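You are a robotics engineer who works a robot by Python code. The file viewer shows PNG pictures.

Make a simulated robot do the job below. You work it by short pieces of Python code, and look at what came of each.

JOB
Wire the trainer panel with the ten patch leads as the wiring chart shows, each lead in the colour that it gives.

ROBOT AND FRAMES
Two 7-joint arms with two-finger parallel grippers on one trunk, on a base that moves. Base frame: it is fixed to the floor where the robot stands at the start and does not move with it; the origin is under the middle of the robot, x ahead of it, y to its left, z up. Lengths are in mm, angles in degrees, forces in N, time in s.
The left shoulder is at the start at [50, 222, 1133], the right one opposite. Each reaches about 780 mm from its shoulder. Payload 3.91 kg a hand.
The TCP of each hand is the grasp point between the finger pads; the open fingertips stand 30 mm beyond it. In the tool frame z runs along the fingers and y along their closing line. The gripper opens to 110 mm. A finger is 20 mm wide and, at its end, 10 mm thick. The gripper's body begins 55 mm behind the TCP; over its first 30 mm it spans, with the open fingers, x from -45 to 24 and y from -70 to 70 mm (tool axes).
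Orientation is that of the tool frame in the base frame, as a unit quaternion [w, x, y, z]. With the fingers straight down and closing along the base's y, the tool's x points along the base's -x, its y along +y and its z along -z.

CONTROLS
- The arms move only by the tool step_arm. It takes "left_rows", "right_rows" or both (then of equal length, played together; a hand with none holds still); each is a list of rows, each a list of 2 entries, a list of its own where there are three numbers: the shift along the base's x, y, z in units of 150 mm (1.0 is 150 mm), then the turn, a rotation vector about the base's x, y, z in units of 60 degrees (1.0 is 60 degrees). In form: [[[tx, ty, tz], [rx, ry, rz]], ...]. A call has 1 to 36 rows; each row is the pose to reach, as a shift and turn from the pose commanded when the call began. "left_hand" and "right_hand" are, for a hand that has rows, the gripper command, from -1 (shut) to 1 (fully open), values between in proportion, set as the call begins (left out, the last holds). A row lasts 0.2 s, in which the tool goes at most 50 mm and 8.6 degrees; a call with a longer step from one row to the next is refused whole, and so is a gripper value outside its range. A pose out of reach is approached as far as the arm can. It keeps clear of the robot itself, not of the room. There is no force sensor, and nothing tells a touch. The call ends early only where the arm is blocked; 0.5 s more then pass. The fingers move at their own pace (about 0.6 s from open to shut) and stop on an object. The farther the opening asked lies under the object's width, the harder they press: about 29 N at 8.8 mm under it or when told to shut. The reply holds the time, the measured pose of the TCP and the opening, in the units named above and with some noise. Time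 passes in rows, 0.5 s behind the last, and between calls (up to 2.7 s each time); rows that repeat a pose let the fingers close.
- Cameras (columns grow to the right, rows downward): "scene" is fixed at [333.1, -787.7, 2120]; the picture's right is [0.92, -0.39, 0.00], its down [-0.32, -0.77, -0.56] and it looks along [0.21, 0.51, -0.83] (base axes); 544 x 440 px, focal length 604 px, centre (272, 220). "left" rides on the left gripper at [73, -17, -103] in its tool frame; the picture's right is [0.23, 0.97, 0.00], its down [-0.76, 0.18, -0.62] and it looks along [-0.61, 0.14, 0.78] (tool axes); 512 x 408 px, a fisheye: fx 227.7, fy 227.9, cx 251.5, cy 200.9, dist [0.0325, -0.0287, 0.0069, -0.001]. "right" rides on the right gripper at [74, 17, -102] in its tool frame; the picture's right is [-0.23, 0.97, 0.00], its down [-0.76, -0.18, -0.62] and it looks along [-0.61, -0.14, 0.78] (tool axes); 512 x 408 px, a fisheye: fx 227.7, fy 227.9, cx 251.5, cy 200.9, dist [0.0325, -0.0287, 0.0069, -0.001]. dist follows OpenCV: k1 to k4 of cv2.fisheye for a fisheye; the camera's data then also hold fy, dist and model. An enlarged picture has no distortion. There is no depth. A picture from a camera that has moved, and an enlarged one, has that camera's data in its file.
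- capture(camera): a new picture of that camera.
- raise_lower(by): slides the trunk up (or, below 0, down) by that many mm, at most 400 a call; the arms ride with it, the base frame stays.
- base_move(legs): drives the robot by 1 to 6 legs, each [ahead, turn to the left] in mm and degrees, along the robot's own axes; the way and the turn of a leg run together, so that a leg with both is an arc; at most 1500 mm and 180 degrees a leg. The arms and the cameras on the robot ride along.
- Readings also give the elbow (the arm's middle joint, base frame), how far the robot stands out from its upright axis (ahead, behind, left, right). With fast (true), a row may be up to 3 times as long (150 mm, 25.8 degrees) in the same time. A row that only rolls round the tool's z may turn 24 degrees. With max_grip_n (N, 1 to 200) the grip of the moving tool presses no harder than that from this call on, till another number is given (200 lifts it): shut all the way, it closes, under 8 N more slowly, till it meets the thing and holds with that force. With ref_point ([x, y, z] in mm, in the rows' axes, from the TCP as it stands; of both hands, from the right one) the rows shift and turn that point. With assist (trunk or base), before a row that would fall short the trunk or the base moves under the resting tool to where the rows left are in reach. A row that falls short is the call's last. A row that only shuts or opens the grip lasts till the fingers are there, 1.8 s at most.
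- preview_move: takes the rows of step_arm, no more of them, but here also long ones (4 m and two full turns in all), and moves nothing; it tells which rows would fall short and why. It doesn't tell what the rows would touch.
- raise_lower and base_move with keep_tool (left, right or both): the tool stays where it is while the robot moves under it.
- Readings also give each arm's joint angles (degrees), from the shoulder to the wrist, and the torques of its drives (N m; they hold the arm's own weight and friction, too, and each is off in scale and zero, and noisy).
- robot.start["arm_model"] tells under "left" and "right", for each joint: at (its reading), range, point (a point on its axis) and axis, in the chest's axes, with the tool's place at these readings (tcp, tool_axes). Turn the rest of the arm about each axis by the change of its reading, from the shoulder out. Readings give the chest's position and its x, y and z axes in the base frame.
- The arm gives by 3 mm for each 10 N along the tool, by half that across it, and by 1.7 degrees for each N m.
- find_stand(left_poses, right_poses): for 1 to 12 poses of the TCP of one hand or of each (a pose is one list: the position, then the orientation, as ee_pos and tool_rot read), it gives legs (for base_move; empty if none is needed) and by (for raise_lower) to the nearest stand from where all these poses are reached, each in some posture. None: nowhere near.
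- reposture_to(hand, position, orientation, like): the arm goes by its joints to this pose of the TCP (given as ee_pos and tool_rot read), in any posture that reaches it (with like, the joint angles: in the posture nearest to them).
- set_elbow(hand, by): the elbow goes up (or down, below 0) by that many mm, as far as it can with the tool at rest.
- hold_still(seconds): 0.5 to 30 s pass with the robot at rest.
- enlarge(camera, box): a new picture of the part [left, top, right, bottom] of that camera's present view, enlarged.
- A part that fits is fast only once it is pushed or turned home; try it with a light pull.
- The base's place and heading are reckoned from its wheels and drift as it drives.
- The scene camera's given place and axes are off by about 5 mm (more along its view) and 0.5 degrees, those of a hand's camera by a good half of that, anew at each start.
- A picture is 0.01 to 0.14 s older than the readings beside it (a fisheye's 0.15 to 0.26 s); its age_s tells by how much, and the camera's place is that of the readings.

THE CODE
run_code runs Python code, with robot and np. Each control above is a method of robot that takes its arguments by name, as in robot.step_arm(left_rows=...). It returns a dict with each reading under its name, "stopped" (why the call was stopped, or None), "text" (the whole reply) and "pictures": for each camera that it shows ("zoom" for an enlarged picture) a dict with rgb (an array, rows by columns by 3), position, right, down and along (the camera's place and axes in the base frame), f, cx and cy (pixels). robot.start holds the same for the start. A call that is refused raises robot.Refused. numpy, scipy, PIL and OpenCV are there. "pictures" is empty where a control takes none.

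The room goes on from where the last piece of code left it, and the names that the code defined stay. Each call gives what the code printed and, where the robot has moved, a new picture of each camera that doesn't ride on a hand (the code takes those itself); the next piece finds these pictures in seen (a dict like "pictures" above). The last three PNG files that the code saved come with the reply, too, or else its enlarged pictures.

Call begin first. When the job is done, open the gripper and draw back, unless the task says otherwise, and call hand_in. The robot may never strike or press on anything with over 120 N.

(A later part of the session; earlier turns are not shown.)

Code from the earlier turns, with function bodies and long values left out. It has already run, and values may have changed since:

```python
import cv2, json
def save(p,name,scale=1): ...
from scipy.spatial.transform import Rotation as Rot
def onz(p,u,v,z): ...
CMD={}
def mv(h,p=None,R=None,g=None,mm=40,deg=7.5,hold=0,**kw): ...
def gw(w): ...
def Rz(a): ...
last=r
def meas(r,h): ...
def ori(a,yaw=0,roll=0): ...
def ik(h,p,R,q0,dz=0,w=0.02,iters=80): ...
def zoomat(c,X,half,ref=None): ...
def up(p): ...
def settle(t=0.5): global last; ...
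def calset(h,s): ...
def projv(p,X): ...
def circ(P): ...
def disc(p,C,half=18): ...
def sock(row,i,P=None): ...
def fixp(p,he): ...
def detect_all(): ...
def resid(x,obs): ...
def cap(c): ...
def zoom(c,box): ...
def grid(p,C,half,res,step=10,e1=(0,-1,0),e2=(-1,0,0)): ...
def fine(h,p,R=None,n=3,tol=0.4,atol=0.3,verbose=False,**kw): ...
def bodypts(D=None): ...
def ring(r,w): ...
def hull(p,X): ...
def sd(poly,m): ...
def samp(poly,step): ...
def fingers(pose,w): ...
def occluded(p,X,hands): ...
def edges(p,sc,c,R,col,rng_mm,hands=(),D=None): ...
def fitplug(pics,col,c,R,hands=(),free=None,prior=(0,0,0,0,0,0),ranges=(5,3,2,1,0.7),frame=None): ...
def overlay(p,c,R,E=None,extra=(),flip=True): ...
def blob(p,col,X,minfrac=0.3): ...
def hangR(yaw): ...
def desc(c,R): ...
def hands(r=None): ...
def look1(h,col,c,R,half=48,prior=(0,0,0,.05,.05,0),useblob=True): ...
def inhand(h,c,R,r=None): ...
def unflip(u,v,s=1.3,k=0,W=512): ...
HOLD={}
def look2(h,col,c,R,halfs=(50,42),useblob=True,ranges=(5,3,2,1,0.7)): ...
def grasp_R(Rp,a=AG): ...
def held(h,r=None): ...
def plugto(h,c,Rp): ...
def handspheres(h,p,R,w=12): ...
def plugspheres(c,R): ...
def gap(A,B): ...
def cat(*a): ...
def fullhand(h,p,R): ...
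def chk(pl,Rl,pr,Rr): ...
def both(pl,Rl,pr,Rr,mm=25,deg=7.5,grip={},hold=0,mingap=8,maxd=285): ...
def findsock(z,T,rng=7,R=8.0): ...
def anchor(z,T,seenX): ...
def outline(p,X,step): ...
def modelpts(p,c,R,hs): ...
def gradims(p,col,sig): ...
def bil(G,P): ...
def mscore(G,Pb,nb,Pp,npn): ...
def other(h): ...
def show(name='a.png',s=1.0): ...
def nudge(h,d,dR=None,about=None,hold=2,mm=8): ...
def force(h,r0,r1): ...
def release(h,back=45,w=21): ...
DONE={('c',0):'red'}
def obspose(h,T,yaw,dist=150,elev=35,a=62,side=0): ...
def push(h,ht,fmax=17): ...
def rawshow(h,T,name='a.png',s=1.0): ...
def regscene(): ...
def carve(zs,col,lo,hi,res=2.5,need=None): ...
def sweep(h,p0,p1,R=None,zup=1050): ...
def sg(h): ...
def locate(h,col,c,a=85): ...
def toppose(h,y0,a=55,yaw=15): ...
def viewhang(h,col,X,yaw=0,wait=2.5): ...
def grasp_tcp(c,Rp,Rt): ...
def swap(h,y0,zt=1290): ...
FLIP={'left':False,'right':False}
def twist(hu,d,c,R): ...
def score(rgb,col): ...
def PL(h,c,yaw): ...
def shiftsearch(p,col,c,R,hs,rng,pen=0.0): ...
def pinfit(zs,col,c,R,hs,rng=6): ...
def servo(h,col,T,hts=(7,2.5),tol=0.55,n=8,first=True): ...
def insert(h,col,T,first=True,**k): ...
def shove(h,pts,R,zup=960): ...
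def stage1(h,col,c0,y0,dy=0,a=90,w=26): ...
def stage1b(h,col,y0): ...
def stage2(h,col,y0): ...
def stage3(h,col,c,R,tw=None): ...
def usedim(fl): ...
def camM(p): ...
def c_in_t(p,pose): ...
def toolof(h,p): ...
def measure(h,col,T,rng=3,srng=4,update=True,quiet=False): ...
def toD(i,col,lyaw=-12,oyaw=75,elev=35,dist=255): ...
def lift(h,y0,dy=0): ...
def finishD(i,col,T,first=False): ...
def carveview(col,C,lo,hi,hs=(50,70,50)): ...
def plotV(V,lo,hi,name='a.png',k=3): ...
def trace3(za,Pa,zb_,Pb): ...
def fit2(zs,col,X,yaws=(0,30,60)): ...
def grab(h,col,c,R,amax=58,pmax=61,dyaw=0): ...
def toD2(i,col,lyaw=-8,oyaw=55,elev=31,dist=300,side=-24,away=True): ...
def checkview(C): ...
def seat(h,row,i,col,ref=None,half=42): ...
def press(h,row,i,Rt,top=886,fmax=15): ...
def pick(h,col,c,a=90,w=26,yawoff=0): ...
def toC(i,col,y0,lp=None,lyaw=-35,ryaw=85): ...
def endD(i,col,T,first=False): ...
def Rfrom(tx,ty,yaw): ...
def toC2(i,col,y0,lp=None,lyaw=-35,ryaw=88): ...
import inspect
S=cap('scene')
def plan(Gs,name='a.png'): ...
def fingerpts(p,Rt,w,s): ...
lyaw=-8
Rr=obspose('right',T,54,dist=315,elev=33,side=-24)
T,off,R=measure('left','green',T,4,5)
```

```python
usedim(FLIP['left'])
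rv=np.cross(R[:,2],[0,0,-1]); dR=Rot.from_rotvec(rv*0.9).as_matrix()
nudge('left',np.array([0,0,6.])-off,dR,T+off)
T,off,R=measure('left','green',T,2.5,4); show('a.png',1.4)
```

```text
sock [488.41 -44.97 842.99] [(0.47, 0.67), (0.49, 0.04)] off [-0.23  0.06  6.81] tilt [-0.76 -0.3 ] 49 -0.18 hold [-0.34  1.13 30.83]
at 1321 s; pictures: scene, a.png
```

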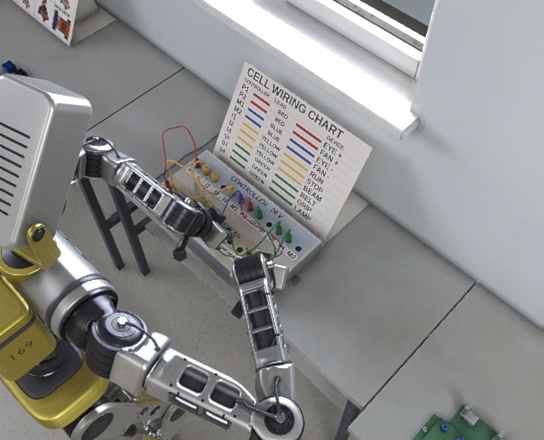

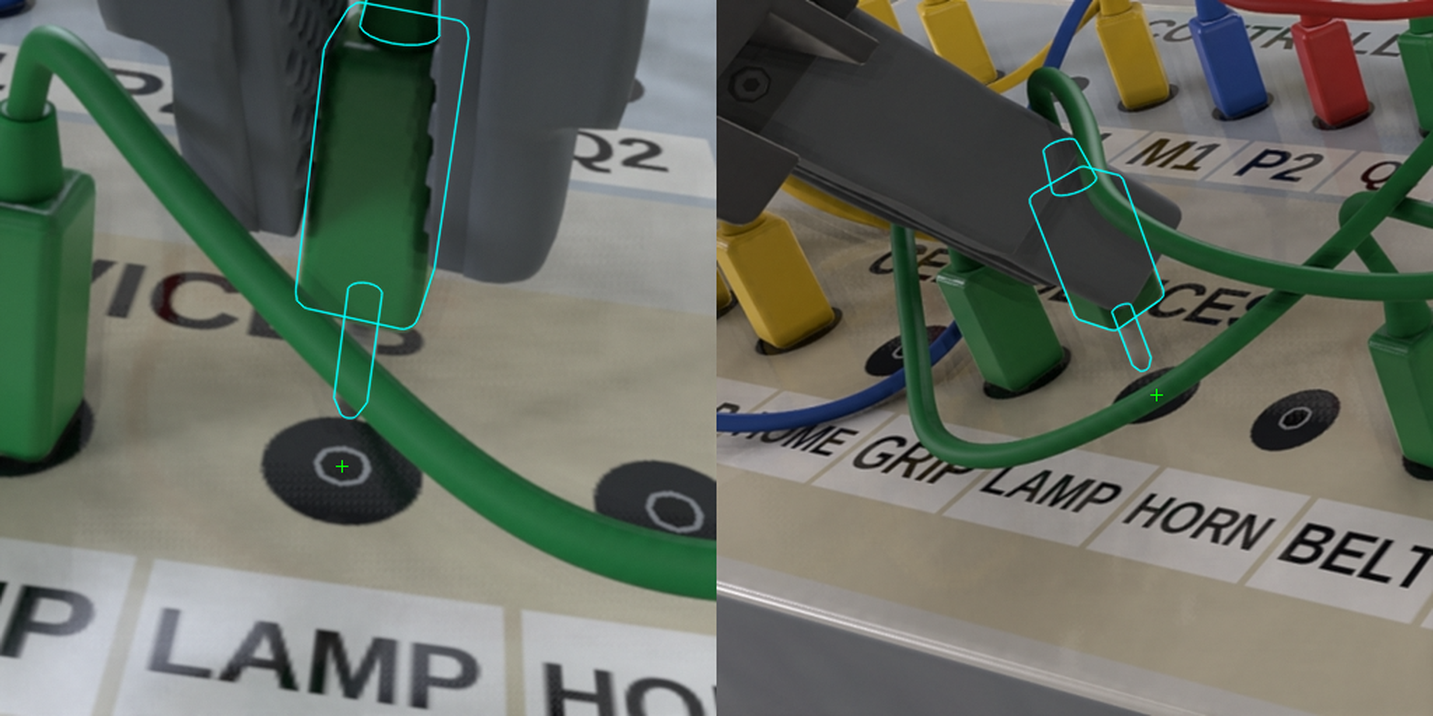

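```python
nudge('left',np.array([0.1,0,-4.0]))
T,off,R=measure('left','green',T,2.5,4,update=False); show('a.png',1.4)
```

```text
sock [487.59 -45.48 843.61] [(0.38, 0.15), (0.3, 0.72)] off [0.4  0.24 2.2 ] tilt [-0.64 -0.44] 61 0.05 hold [-0.34  1.13 30.83]
at 1322 s; pictures: scene, a.png
```

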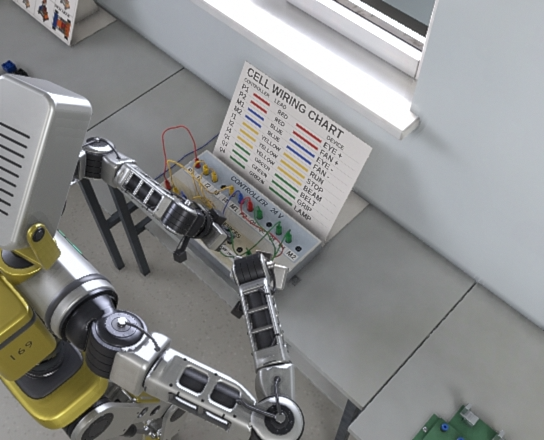

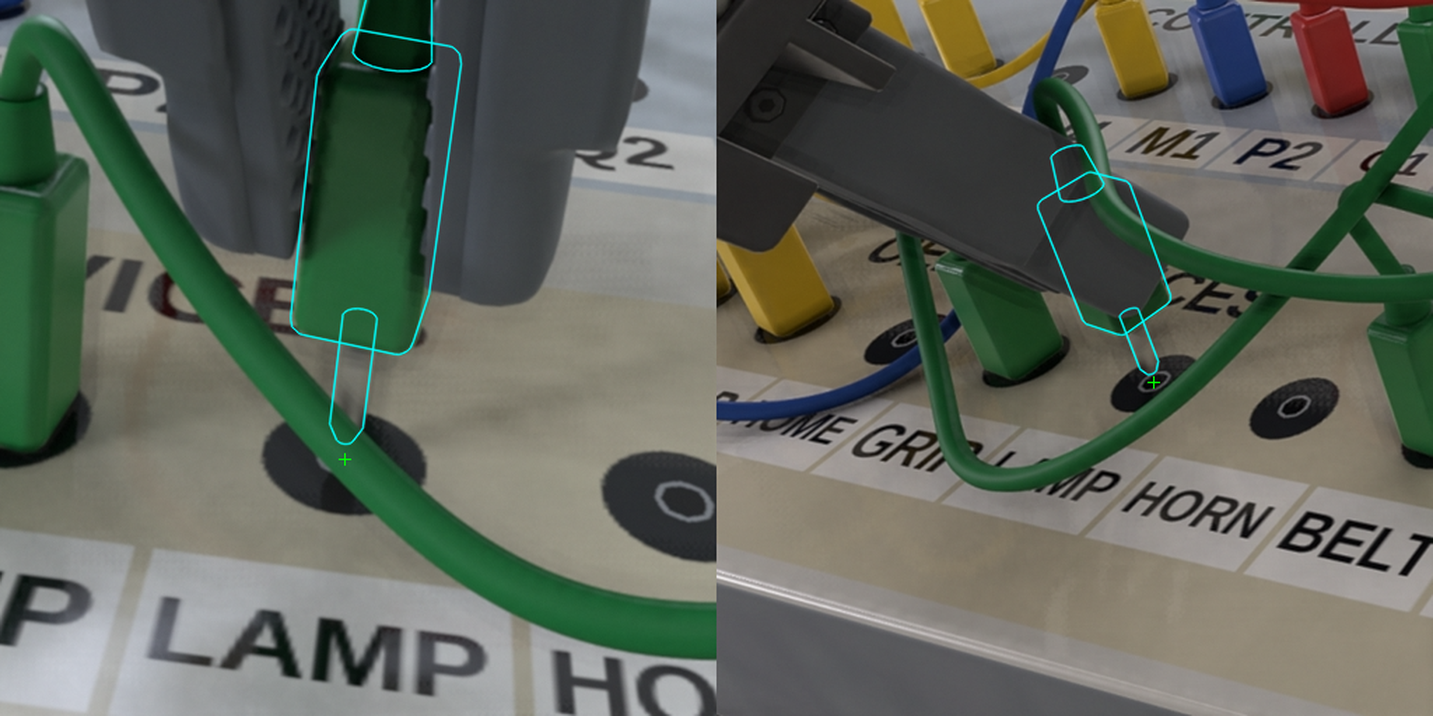

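```python
ok=push('left',2.4)
save(np.hstack([up(zoomat('left',T+[0,8,15],62)),up(zoomat('right',T+[0,8,15],48))]),'a.png',1.3)
```

```text
4:4.0/3N 7:6.5/4N 10:7.9/6N 13:10.3/8N 16:14.3/9N 19:14.6/13N 22:14.7/18N lat [-0.83  0.35] [ 2.2 -2.7] OK
at 1328 s; pictures: scene, a.png
```

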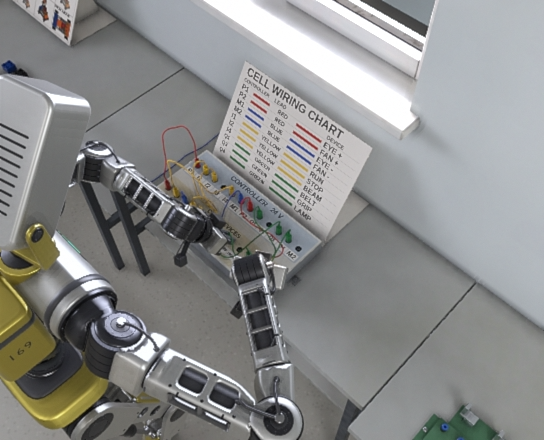

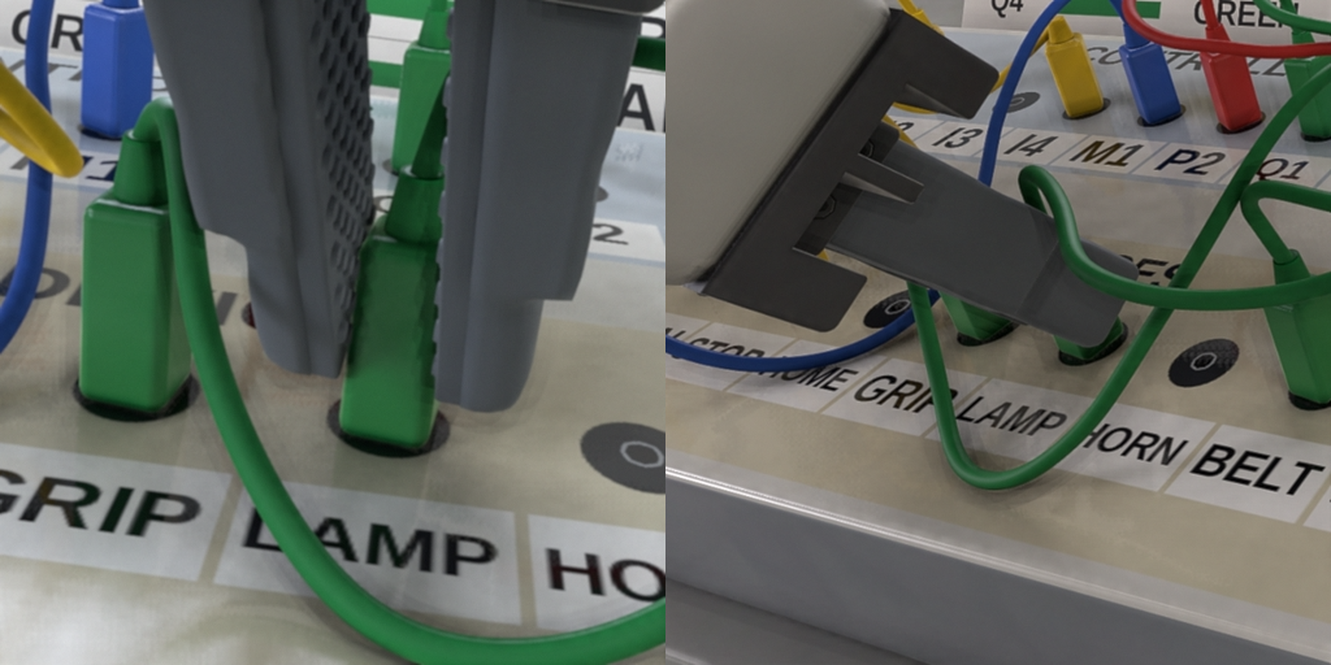

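```python
release('left',back=42,w=17); DONE[('d',7)]='green'
settle(0.5)
save(np.hstack([up(zoomat('left',T+[0,0,30],80)),up(zoomat('right',T+[0,0,30],70))]),'a.png',1.0)
checkview([520,-100,900])
```

```text
at 1331 s; pictures: scene, a.png, b.png, c.png
```

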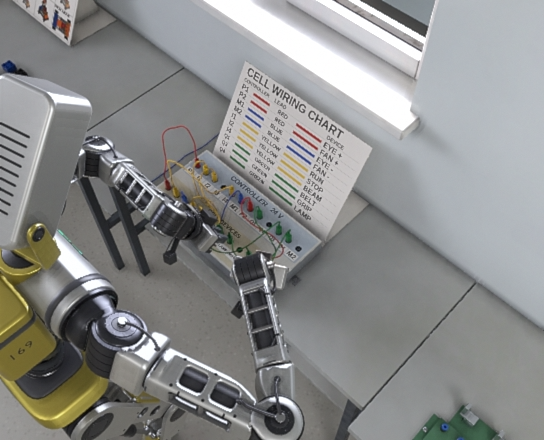

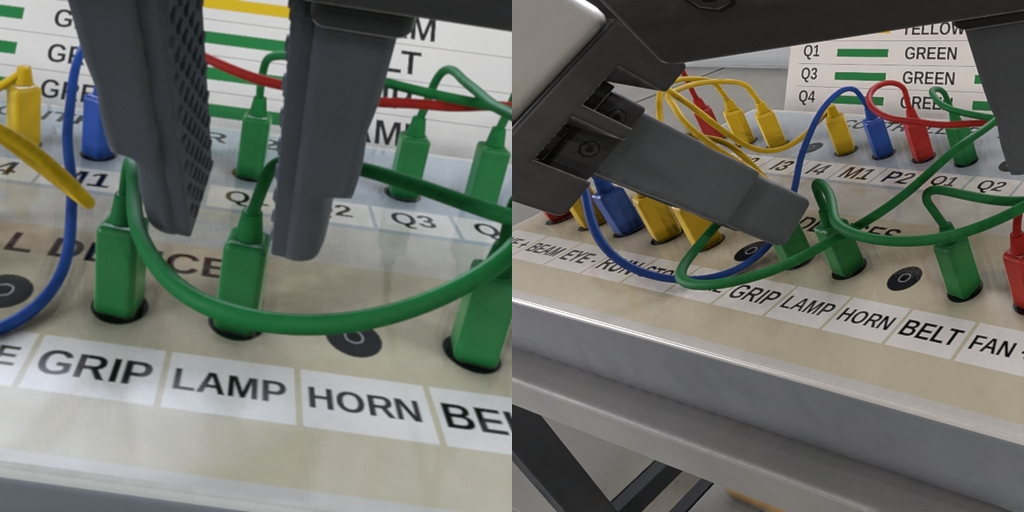

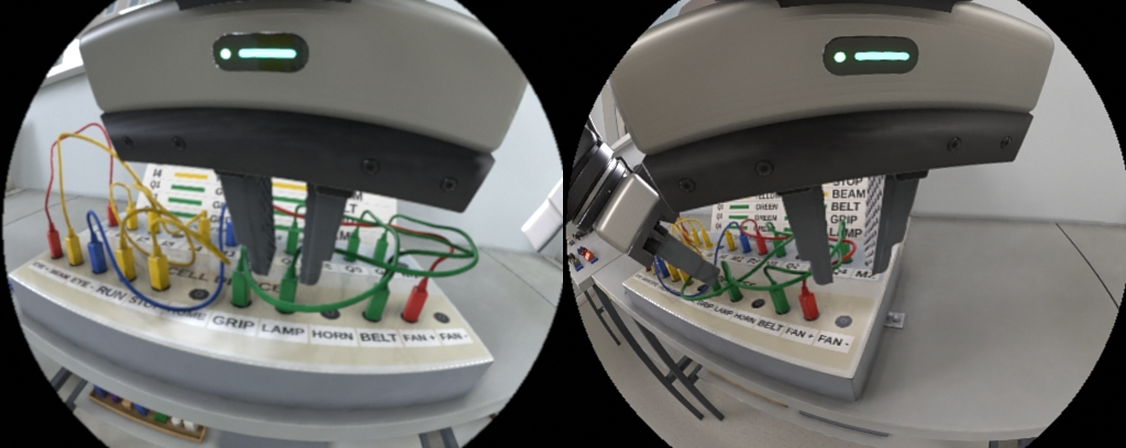

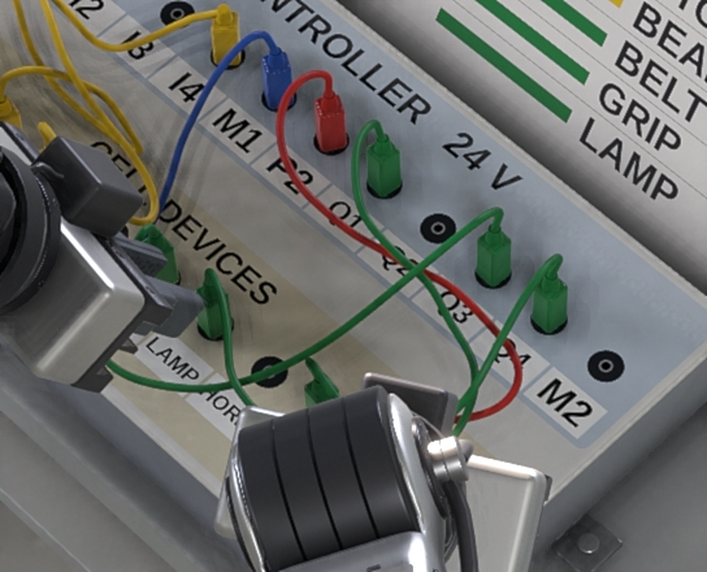

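```python
mv('left',CMD['left'][0]+[-25,3,45],mm=15); mv('left',[410,-70,990],ori(55,-15),mm=20); mv('left',g=1,hold=2)
mv('right',[440,-290,1000],mm=15)
mv('right',[450,-350,990],ori(58,50),mm=20); mv('right',[500,-340,985],ori(58,75),g=1,mm=20); settle(0.5)
C=np.array([510,-150,890.])
zs=[zoomat('scene',C,42,S),zoomat('left',C,100),zoomat('right',C,85)]
mv('left',[410,-150,995],ori(55,0),mm=20); settle(0.5); zs.append(zoomat('left',C,110))
Gg=carve(zs,'green',[420,-230,850],[620,-20,970]); Gr=carve(zs,'red',[420,-230,850],[620,-20,970])
plan([('green',Gg),('red',Gr)])
save(np.hstack([up(z) for z in zs[1:]]),'b.png',0.9); save(zs[0],'c.png',1.3)
```

```text
at 1341 s; pictures: scene, a.png, b.png, c.png
```

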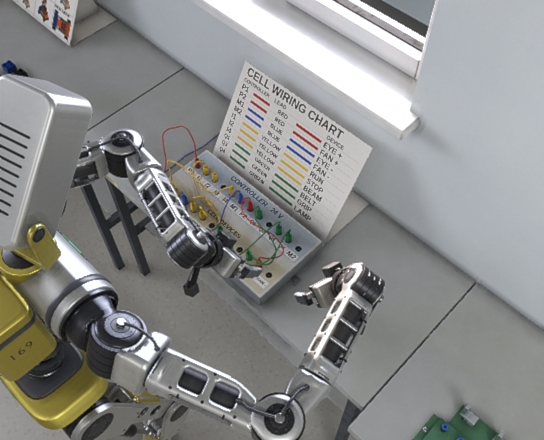

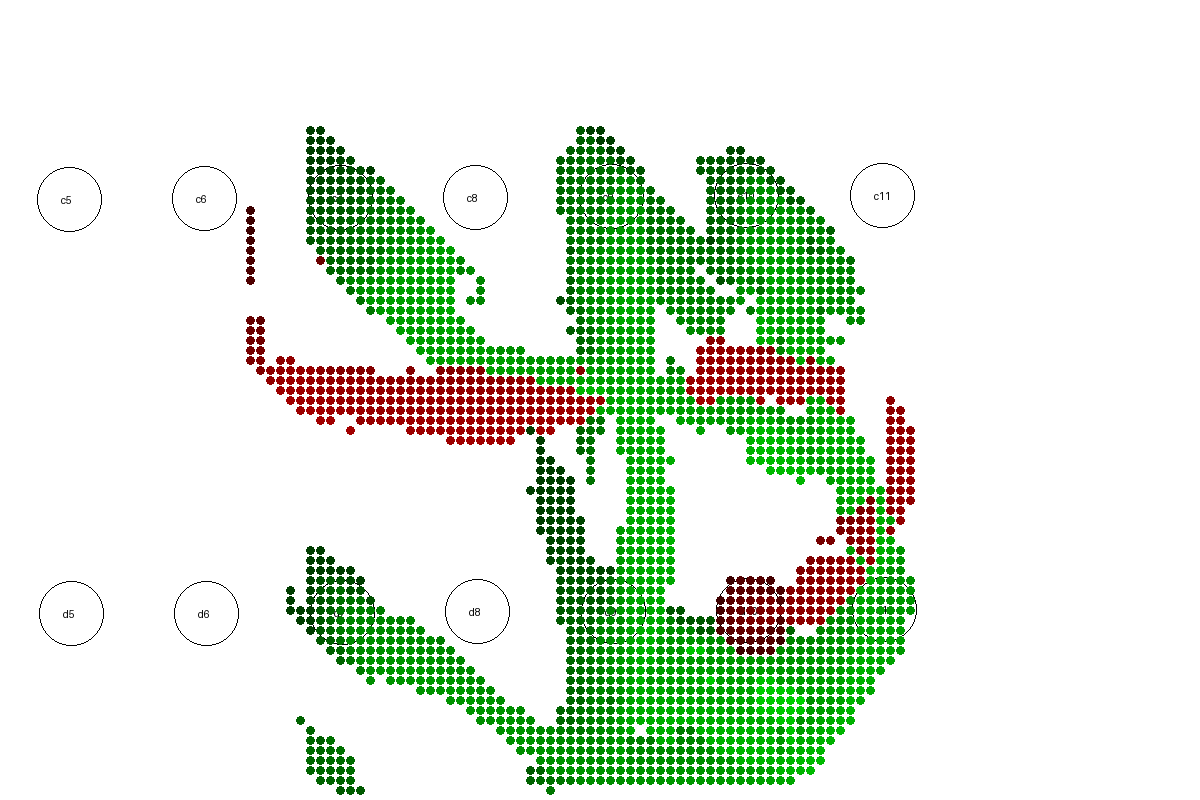

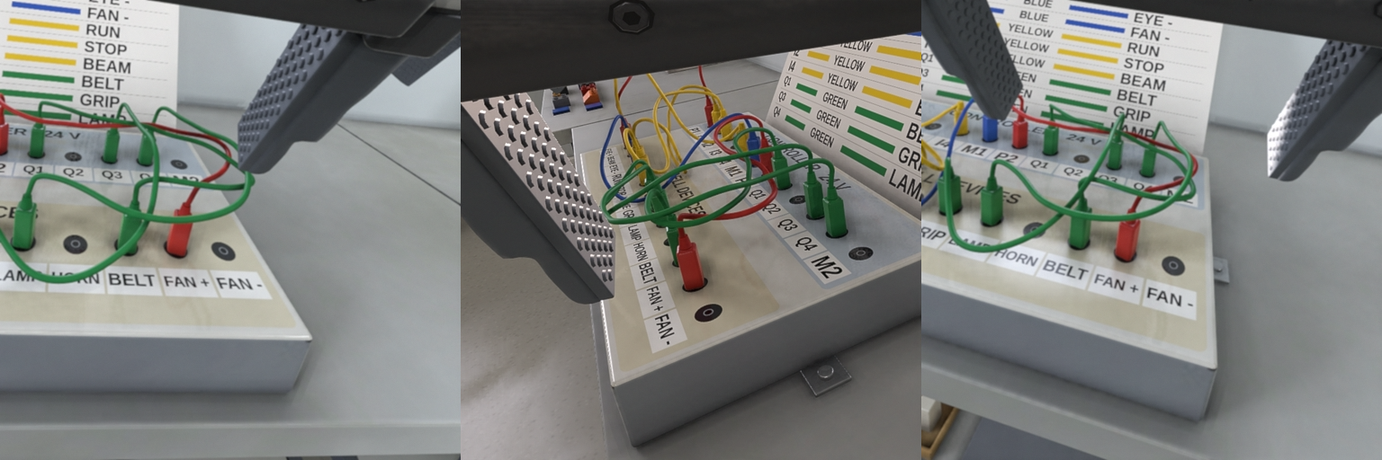

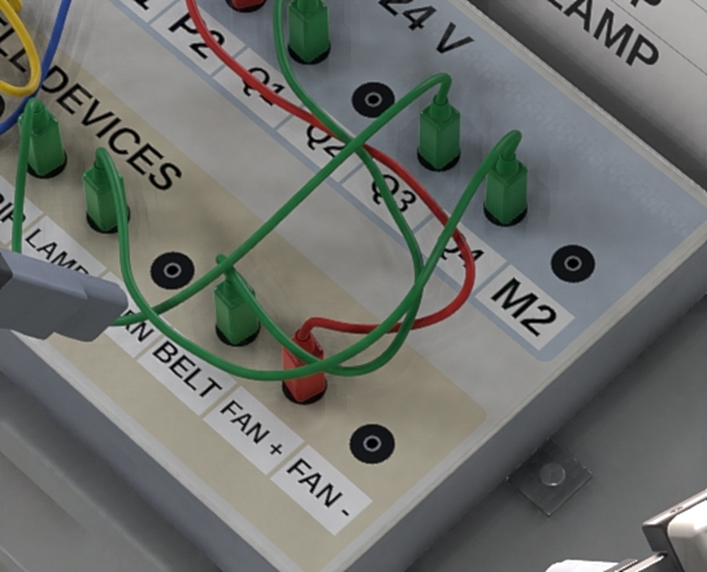

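```python
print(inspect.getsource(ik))
mv('right',[450,-340,1000],ori(58,45),mm=20)
mv('right',[440,-300,1010],ori(58,30),mm=20)
mv('left',[400,-100,1080],ori(58,0),mm=25)
mv('left',[390,200,1110],ori(58,0),mm=30)
mv('left',[390,400,1090],ori(58,-15),mm=30)
mv('left',[400,420,1000],ori(55,-35),mm=25); settle(0.5)
C=np.array([520,240,920.])
zs=[zoomat('scene',C,55,S),zoomat('left',C,120)]
mv('left',[370,290,980],ori(50,0),mm=25); settle(0.5); zs.append(zoomat('left',C,130))
Gr=carve(zs,'red',[450,170,850],[620,330,1040]); Gy=carve(zs,'yellow',[430,140,850],[620,330,1040])
for G in (Gr,Gy):
  for z in range(880,1030,15):
    m=(abs(G[:,2]-z)<4)&(G[:,0]<535)
    if m.any(): print(z,G[m].min(0),G[m].max(0))
save(np.hstack([up(z) for z in zs[1:]]),'b.png',1.1); save(zs[0],'c.png',1.1)
```

```text
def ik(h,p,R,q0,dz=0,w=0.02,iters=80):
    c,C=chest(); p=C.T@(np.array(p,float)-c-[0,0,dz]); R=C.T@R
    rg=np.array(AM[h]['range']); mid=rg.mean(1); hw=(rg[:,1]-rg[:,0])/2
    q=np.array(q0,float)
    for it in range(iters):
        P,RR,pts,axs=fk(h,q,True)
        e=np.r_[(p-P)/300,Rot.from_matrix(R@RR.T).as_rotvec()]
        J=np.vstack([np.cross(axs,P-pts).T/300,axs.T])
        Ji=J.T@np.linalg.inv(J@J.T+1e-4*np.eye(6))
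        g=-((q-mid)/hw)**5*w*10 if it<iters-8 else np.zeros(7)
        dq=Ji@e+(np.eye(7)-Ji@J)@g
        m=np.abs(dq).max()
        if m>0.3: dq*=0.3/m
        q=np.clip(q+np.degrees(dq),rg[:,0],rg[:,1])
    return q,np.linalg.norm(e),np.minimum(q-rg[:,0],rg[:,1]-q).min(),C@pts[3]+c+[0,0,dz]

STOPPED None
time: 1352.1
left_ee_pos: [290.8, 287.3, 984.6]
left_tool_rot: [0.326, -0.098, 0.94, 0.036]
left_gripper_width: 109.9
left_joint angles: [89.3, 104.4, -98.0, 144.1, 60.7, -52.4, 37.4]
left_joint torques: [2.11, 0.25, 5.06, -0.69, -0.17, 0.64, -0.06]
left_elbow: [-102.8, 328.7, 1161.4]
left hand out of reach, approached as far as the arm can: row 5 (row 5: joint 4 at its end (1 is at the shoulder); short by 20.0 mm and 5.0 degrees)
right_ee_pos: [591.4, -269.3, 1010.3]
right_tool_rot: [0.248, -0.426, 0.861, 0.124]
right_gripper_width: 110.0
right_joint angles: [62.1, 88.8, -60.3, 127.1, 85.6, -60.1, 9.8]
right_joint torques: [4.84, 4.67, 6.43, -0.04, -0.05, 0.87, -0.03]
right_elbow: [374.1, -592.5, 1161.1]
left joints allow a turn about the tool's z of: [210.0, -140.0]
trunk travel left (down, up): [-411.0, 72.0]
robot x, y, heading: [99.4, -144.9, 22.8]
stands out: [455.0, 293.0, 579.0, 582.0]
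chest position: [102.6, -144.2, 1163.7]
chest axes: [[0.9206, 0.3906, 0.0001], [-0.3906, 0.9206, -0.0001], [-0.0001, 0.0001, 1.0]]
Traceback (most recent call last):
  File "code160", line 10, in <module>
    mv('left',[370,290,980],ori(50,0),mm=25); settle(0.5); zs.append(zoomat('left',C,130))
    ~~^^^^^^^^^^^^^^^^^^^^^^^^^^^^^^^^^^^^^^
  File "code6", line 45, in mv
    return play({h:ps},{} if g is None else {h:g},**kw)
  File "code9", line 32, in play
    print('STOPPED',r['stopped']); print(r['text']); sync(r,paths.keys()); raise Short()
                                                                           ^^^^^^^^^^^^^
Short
at 1352 s; pictures: scene, 2303_zoom.png, 2305_zoom.png
```

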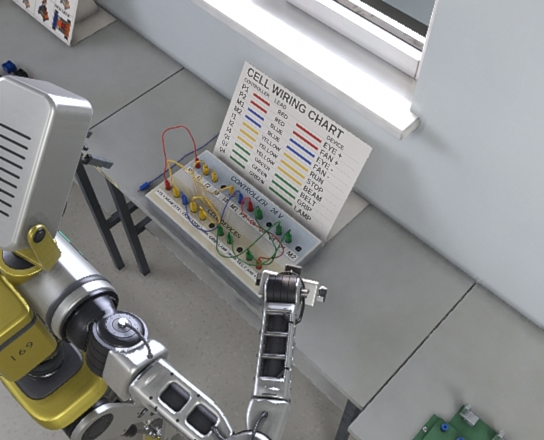

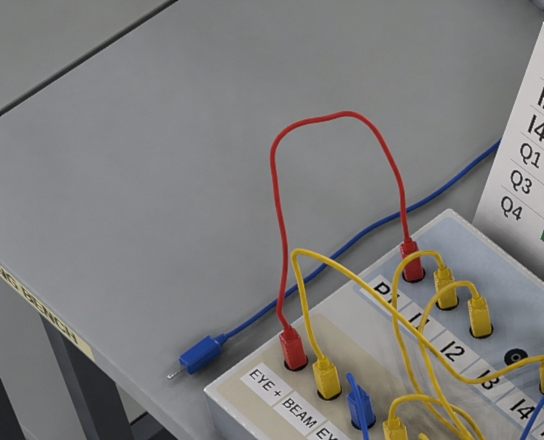

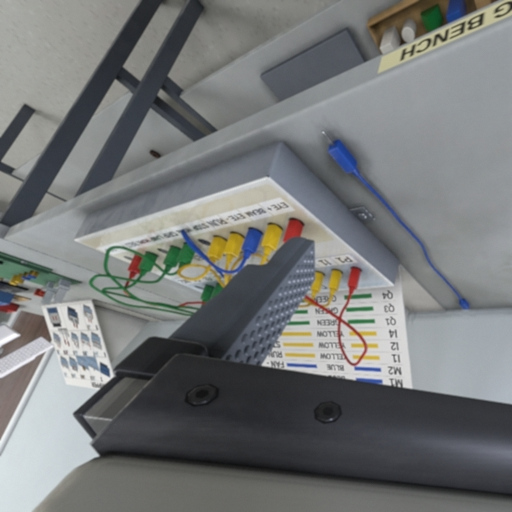

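```python
print(CMD['left'][0])
mv('left',[405,325,975],ori(55,-12),mm=15); settle(0.5)
zs=[zs[0],zoomat('left',C,130)]
mv('left',[420,400,990],ori(55,-50),mm=20); settle(0.5); zs.append(zoomat('left',C,125))
Gr=carve(zs,'red',[450,170,850],[620,330,1040]); Gy=carve(zs,'yellow',[430,140,850],[620,330,1040])
for G in (Gr,Gy):
  for z in range(880,1030,15):
    m=(abs(G[:,2]-z)<4)&(G[:,0]<545)
    if m.any(): print(z,G[m].min(0),G[m].max(0))
save(np.hstack([up(z) for z in zs[1:]]),'b.png',1.1)
```

```text
[379.68 331.5  984.6 ]
880 [477.5 187.5 877.5] [492.5 202.5 882.5]
895 [480.  190.  892.5] [490.  200.  897.5]
910 [485.  192.5 907.5] [490.  200.  907.5]
925 [507.5 212.5 925. ] [520.  225.  927.5]
940 [515.  227.5 937.5] [537.5 250.  942.5]
955 [532.5 252.5 952.5] [542.5 262.5 957.5]
970 [542.5 252.5 970. ] [542.5 255.  972.5]
880 [480.  145.  877.5] [542.5 170.  882.5]
895 [480.  140.  892.5] [542.5 165.  897.5]
910 [480.  155.  907.5] [502.5 190.  912.5]
925 [475.  140.  922.5] [525.  170.  927.5]
940 [475.  152.5 937.5] [492.5 170.  940. ]
at 1356 s; pictures: scene, b.png
```

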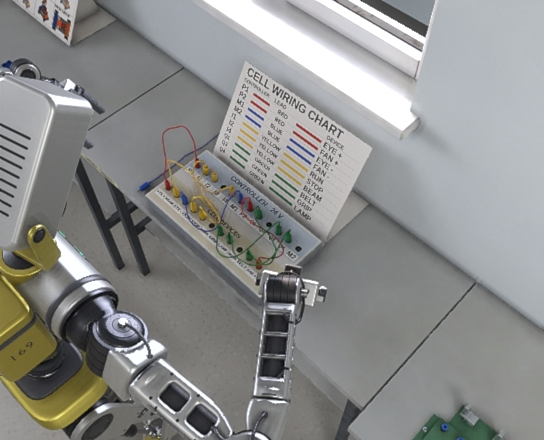

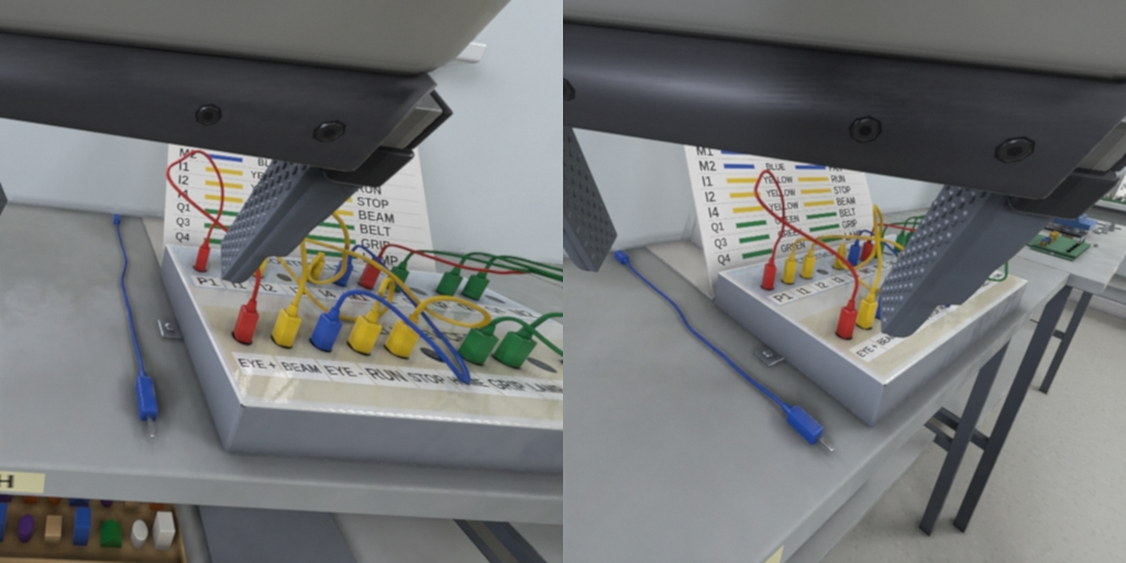

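```python
z=zoomat('left',[457,267,806],40); b=blob(z,'blue',np.array([457,267,806.])); c0=onz(z,*b,807); print(c0)
mv('left',[430,350,960],ori(68,-10),g=gw(56),mm=20)
mv('left',[440,290,930],ori(70,0),mm=15)
pick('left','blue',c0,a=70,w=26)
```

```text
[459.92 272.02 807.  ]
lying [460.   270.24 805.3 ] yaw 0.4 104 99
 again [459.33 271.16 805.3 ] 85 85 [ -0.7   -0.06 -20.  ]
 width 10.8
at 1364 s; pictures: scene, a.png
```

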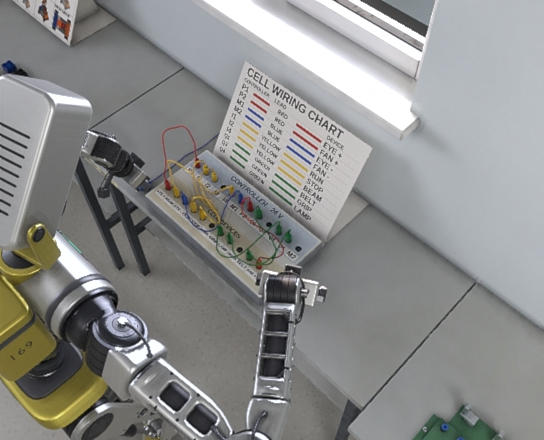

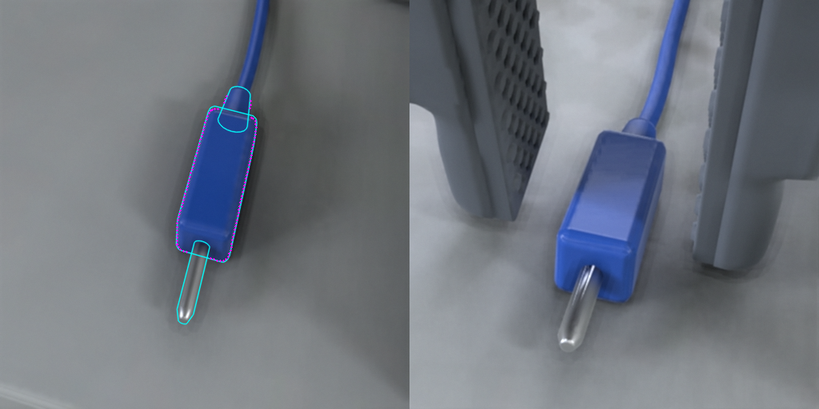

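```python
p0,R0=CMD['left']; p0=p0.copy()
mv('left',p0+[0,3,12],mm=8)
Rn=ori(70,-15); c1=np.array([478,385,805.3])
pn=c1+Rz(-15)@(p0-np.array([459.33,271.16,805.3]))
mv('left',pn+[0,0,12],Rn,mm=15)
mv('left',pn+[0,0,0.5],mm=6,hold=2)
mv('left',g=gw(34),hold=3); HOLD['left']=None
mv('left',pn+[-5,0,70],mm=15); settle(0.5)
save(up(cap('left')),'b.png',1.5)
pick('left','blue',c1,a=90,w=26)
```

```text
lying [475.56 387.33 805.3 ] yaw -14.6 102 97
 again [477.09 386.67 805.3 ] 92 87 [  1.75  -2.43 -20.  ]
 width 10.8
at 1376 s; pictures: scene, b.png, a.png
```

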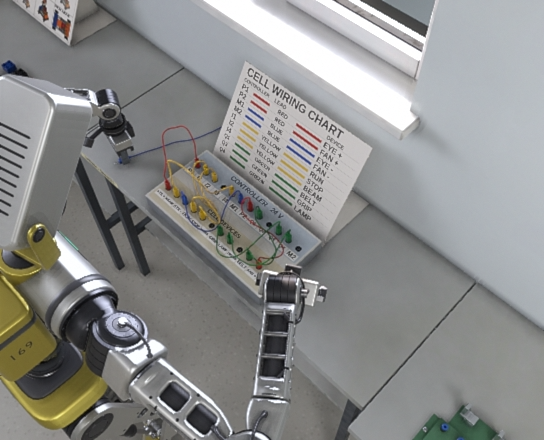

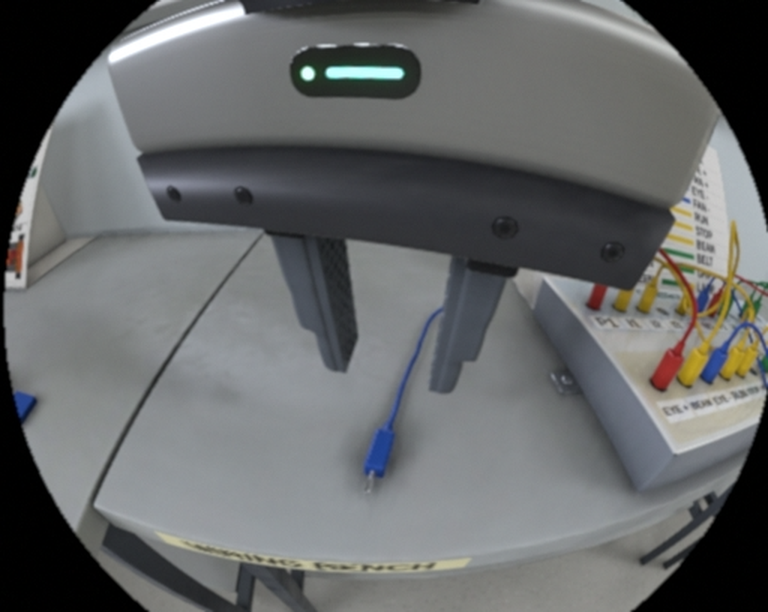

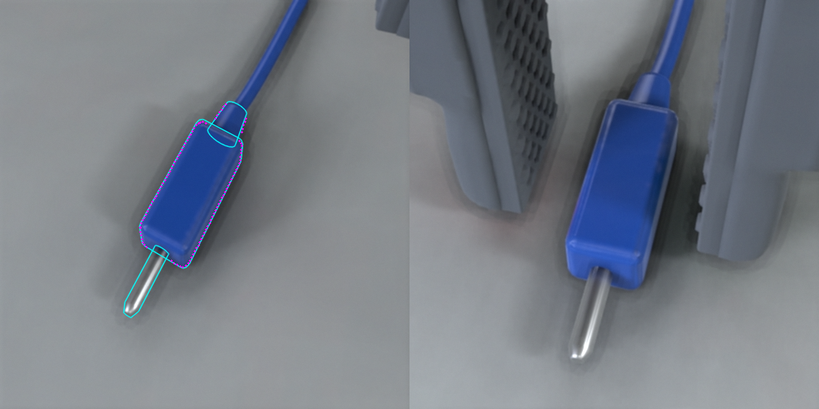

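```python
p=CMD['left'][0]; y=p[1]+30
mv('left',[p[0]+5,p[1]+15,950],mm=25)
mv('left',[500,y,1150],ori(72),mm=25)
mv('left',[470,min(y,420),1290],ori(55),mm=25); settle(1.0)
print(last['left_gripper_width'])
save(zoomat('scene',[540,350,1000],110,S),'b.png',1.5); save(up(cap('left')),'a.png',1.5)
```

```text
10.8
at 1383 s; pictures: scene, b.png, a.png
```

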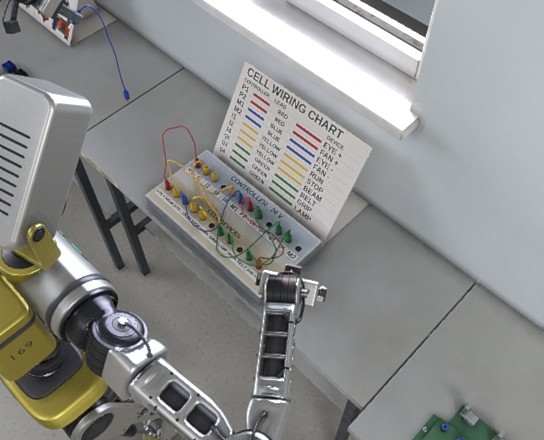

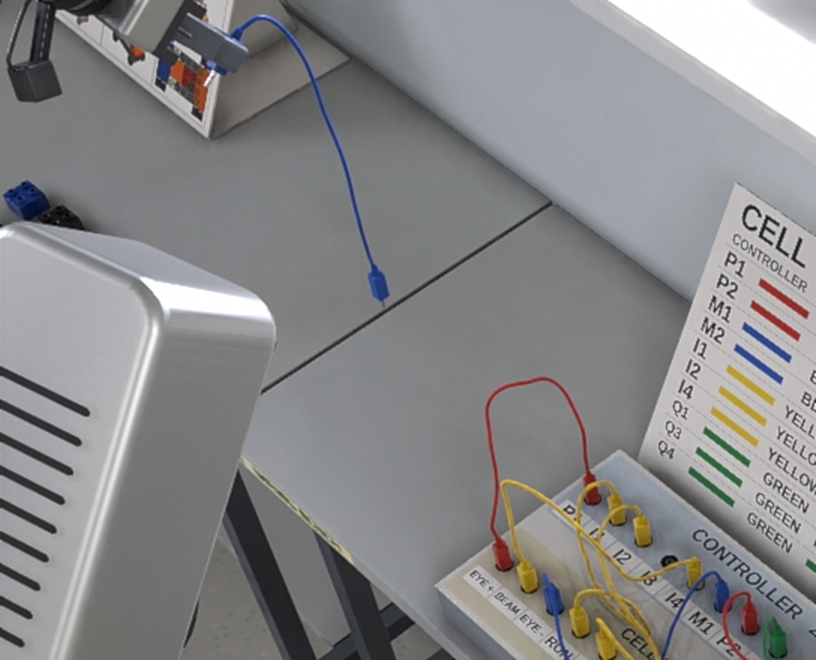

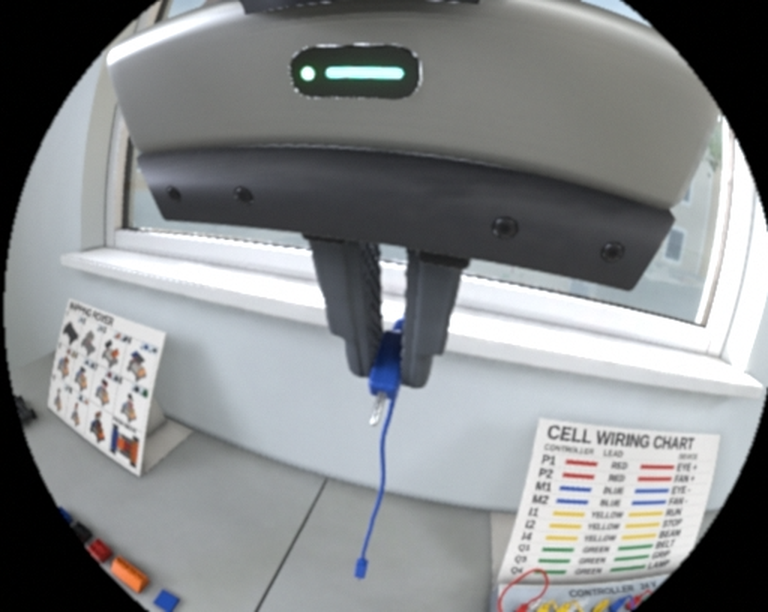

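```python
h='left'
mv(h,[388,380,1335],ori(38,-5),mm=20)
mv(h,[388,165,1335],ori(38,-18),mm=20)
mv(h,[450,110,1330],ori(45,-18),mm=20)
mv(h,*toppose(h,-60),mm=20)
print(last['left_gripper_width'])
X=np.array([545,-53,981.])
mv('right',[430,-200,1015],ori(55,45),g=gw(70),mm=20)
mv('right',[478,-115,1015],ori(55,45),mm=15); settle(5)
zA=zoomat('right',X,60)
mv('right',[465,-45,1012],ori(55,-8),mm=15); settle(1.0)
zB=zoomat('right',X,60)
save(np.hstack([up(cap('left')),up(cap('right'))]),'b.png',1.1)
c,R,o=fit2([zA,zB],'blue',X,yaws=(-10,)); save(o,'a.png')
```

```text
10.8
[543.02 -53.3  982.56] [1.12, 1.12]
c [543.34 -53.54 981.8 ] tip [542.03 -53.59 953.83] tilt [-2.69 -0.11] yaw -14.0 184 140
at 1404 s; pictures: scene, b.png, a.png
```

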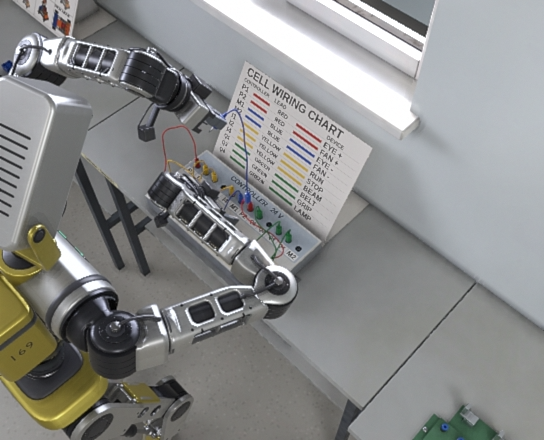

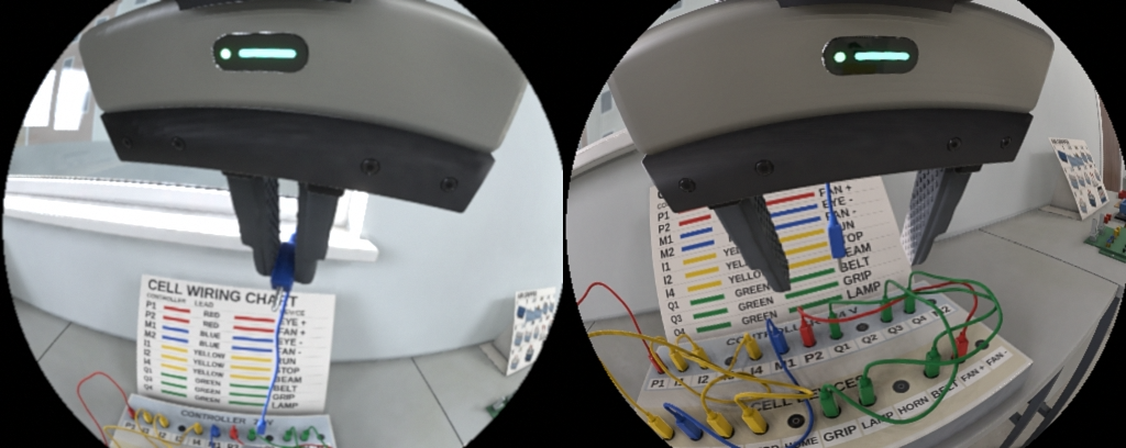

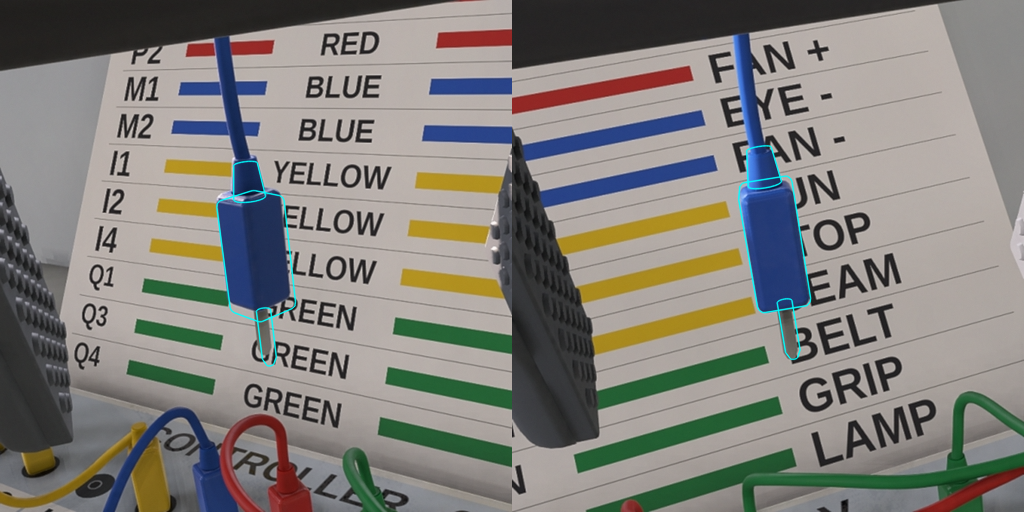

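```python
o=grab('right','blue',c,R,dyaw=-5)
z3=zoomat('scene',c,18,S); p,Rt=meas(last,'right')
im=overlay(z3,p+Rt@HOLD['right'][0],Rt@HOLD['right'][1],flip=False).copy()
uv=projv(z3,fingerpts(p,Rt,12,-1)); cv2.polylines(im,[cv2.convexHull(uv.astype(np.int32))],True,(255,255,0),1)
save(np.hstack([o,cv2.resize(im,(633,512))]),'a.png'); print(HOLD['right'][0],held('right')[0])
```

```text
a 58 in hand [ 0.63 -1.28 22.88] e [-2.46 -1.4  -4.72] 88 68
 a 58 in hand [ 1.32 -0.9  27.92] e [-1.62 -0.98  0.28] 89 74
 width 11.1
[ 1.32  1.2  27.92] [545.87 -54.07 983.59]
at 1409 s; pictures: scene, a.png
```

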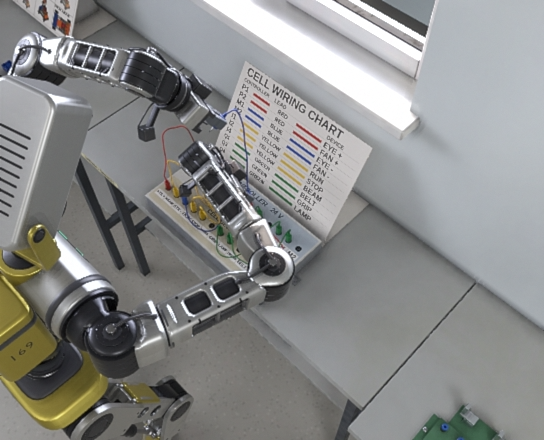

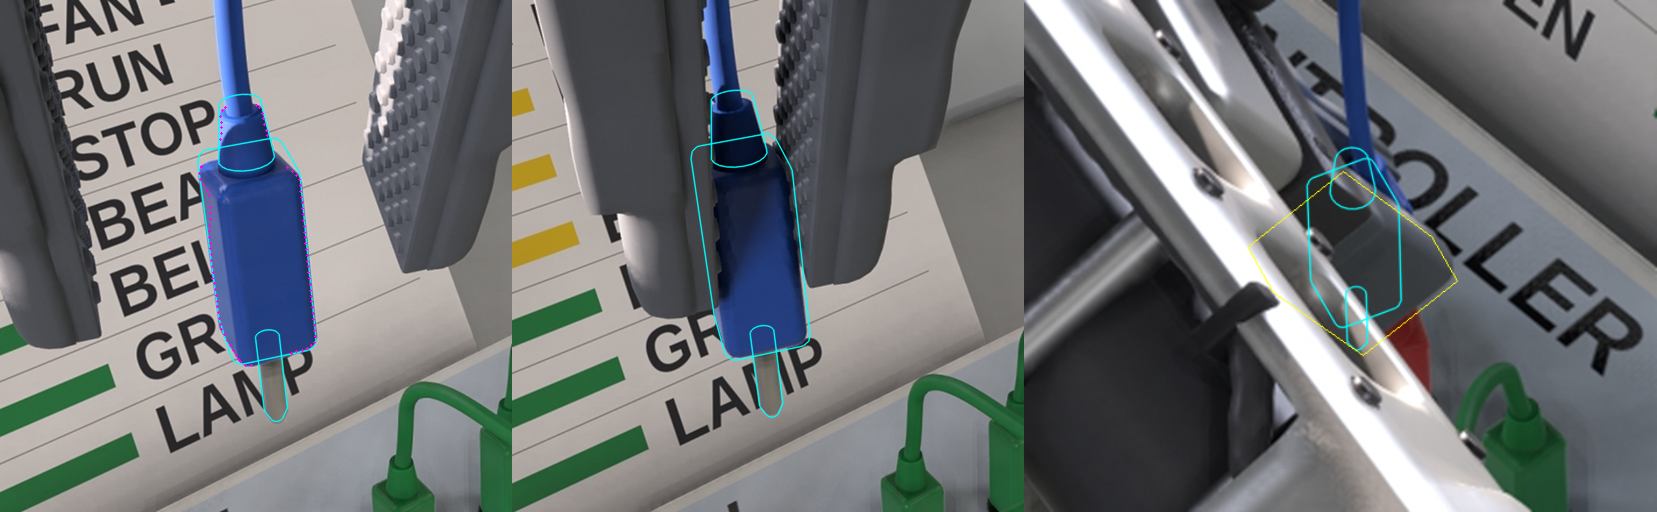

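```python
Rt=CMD['right'][1]
mv('right',g=gw(26),hold=3)
nudge('right',Rt@np.array([-1.0,0,2.5]),mm=4,hold=5)
r=mv('right',g=-1,hold=4); print(r['right_gripper_width'])
assert 9.5<r['right_gripper_width']<12
z1=zoomat('right',c,55); tp=toolof('right',z1); o1=overlay(z1,tp[0]+tp[1]@HOLD['right'][0],tp[1]@HOLD['right'][1])
c,R=stage2('right','blue',-60)
c,R,o,zs=look2('left','blue',np.array([502,-50.5,1008.]),Rfrom(-24.5,-7.8,-66.5),halfs=(55,42),ranges=(3,2,1,0.7)); save(np.hstack([o1,o]),'b.png',0.9)
```

```text
10.8
[78.1, 2.1, -106.4, 102.9, -10.9, -98.3, 104.0] [ 378.    221.91 1097.2 ]
 blobs [ 501.99  -50.08 1009.03] [0.54, 0.54]
left c [ 504.97  -49.94 1007.38] tip [495.4  -53.55 981.32] tilt [-19.98  -7.4 ] yaw -14.8 148 119 0.13 [ 0.01 -0.03]
 blobs [ 501.99  -50.14 1009.2 ] [0.51, 0.51]
left c [ 502.41  -49.62 1008.32] tip [490.31 -52.89 983.29] tilt [-25.62  -6.72] yaw -66.2 209 178 0.13 [-0.15 -0.24]
at 1427 s; pictures: scene, a.png, b.png
```

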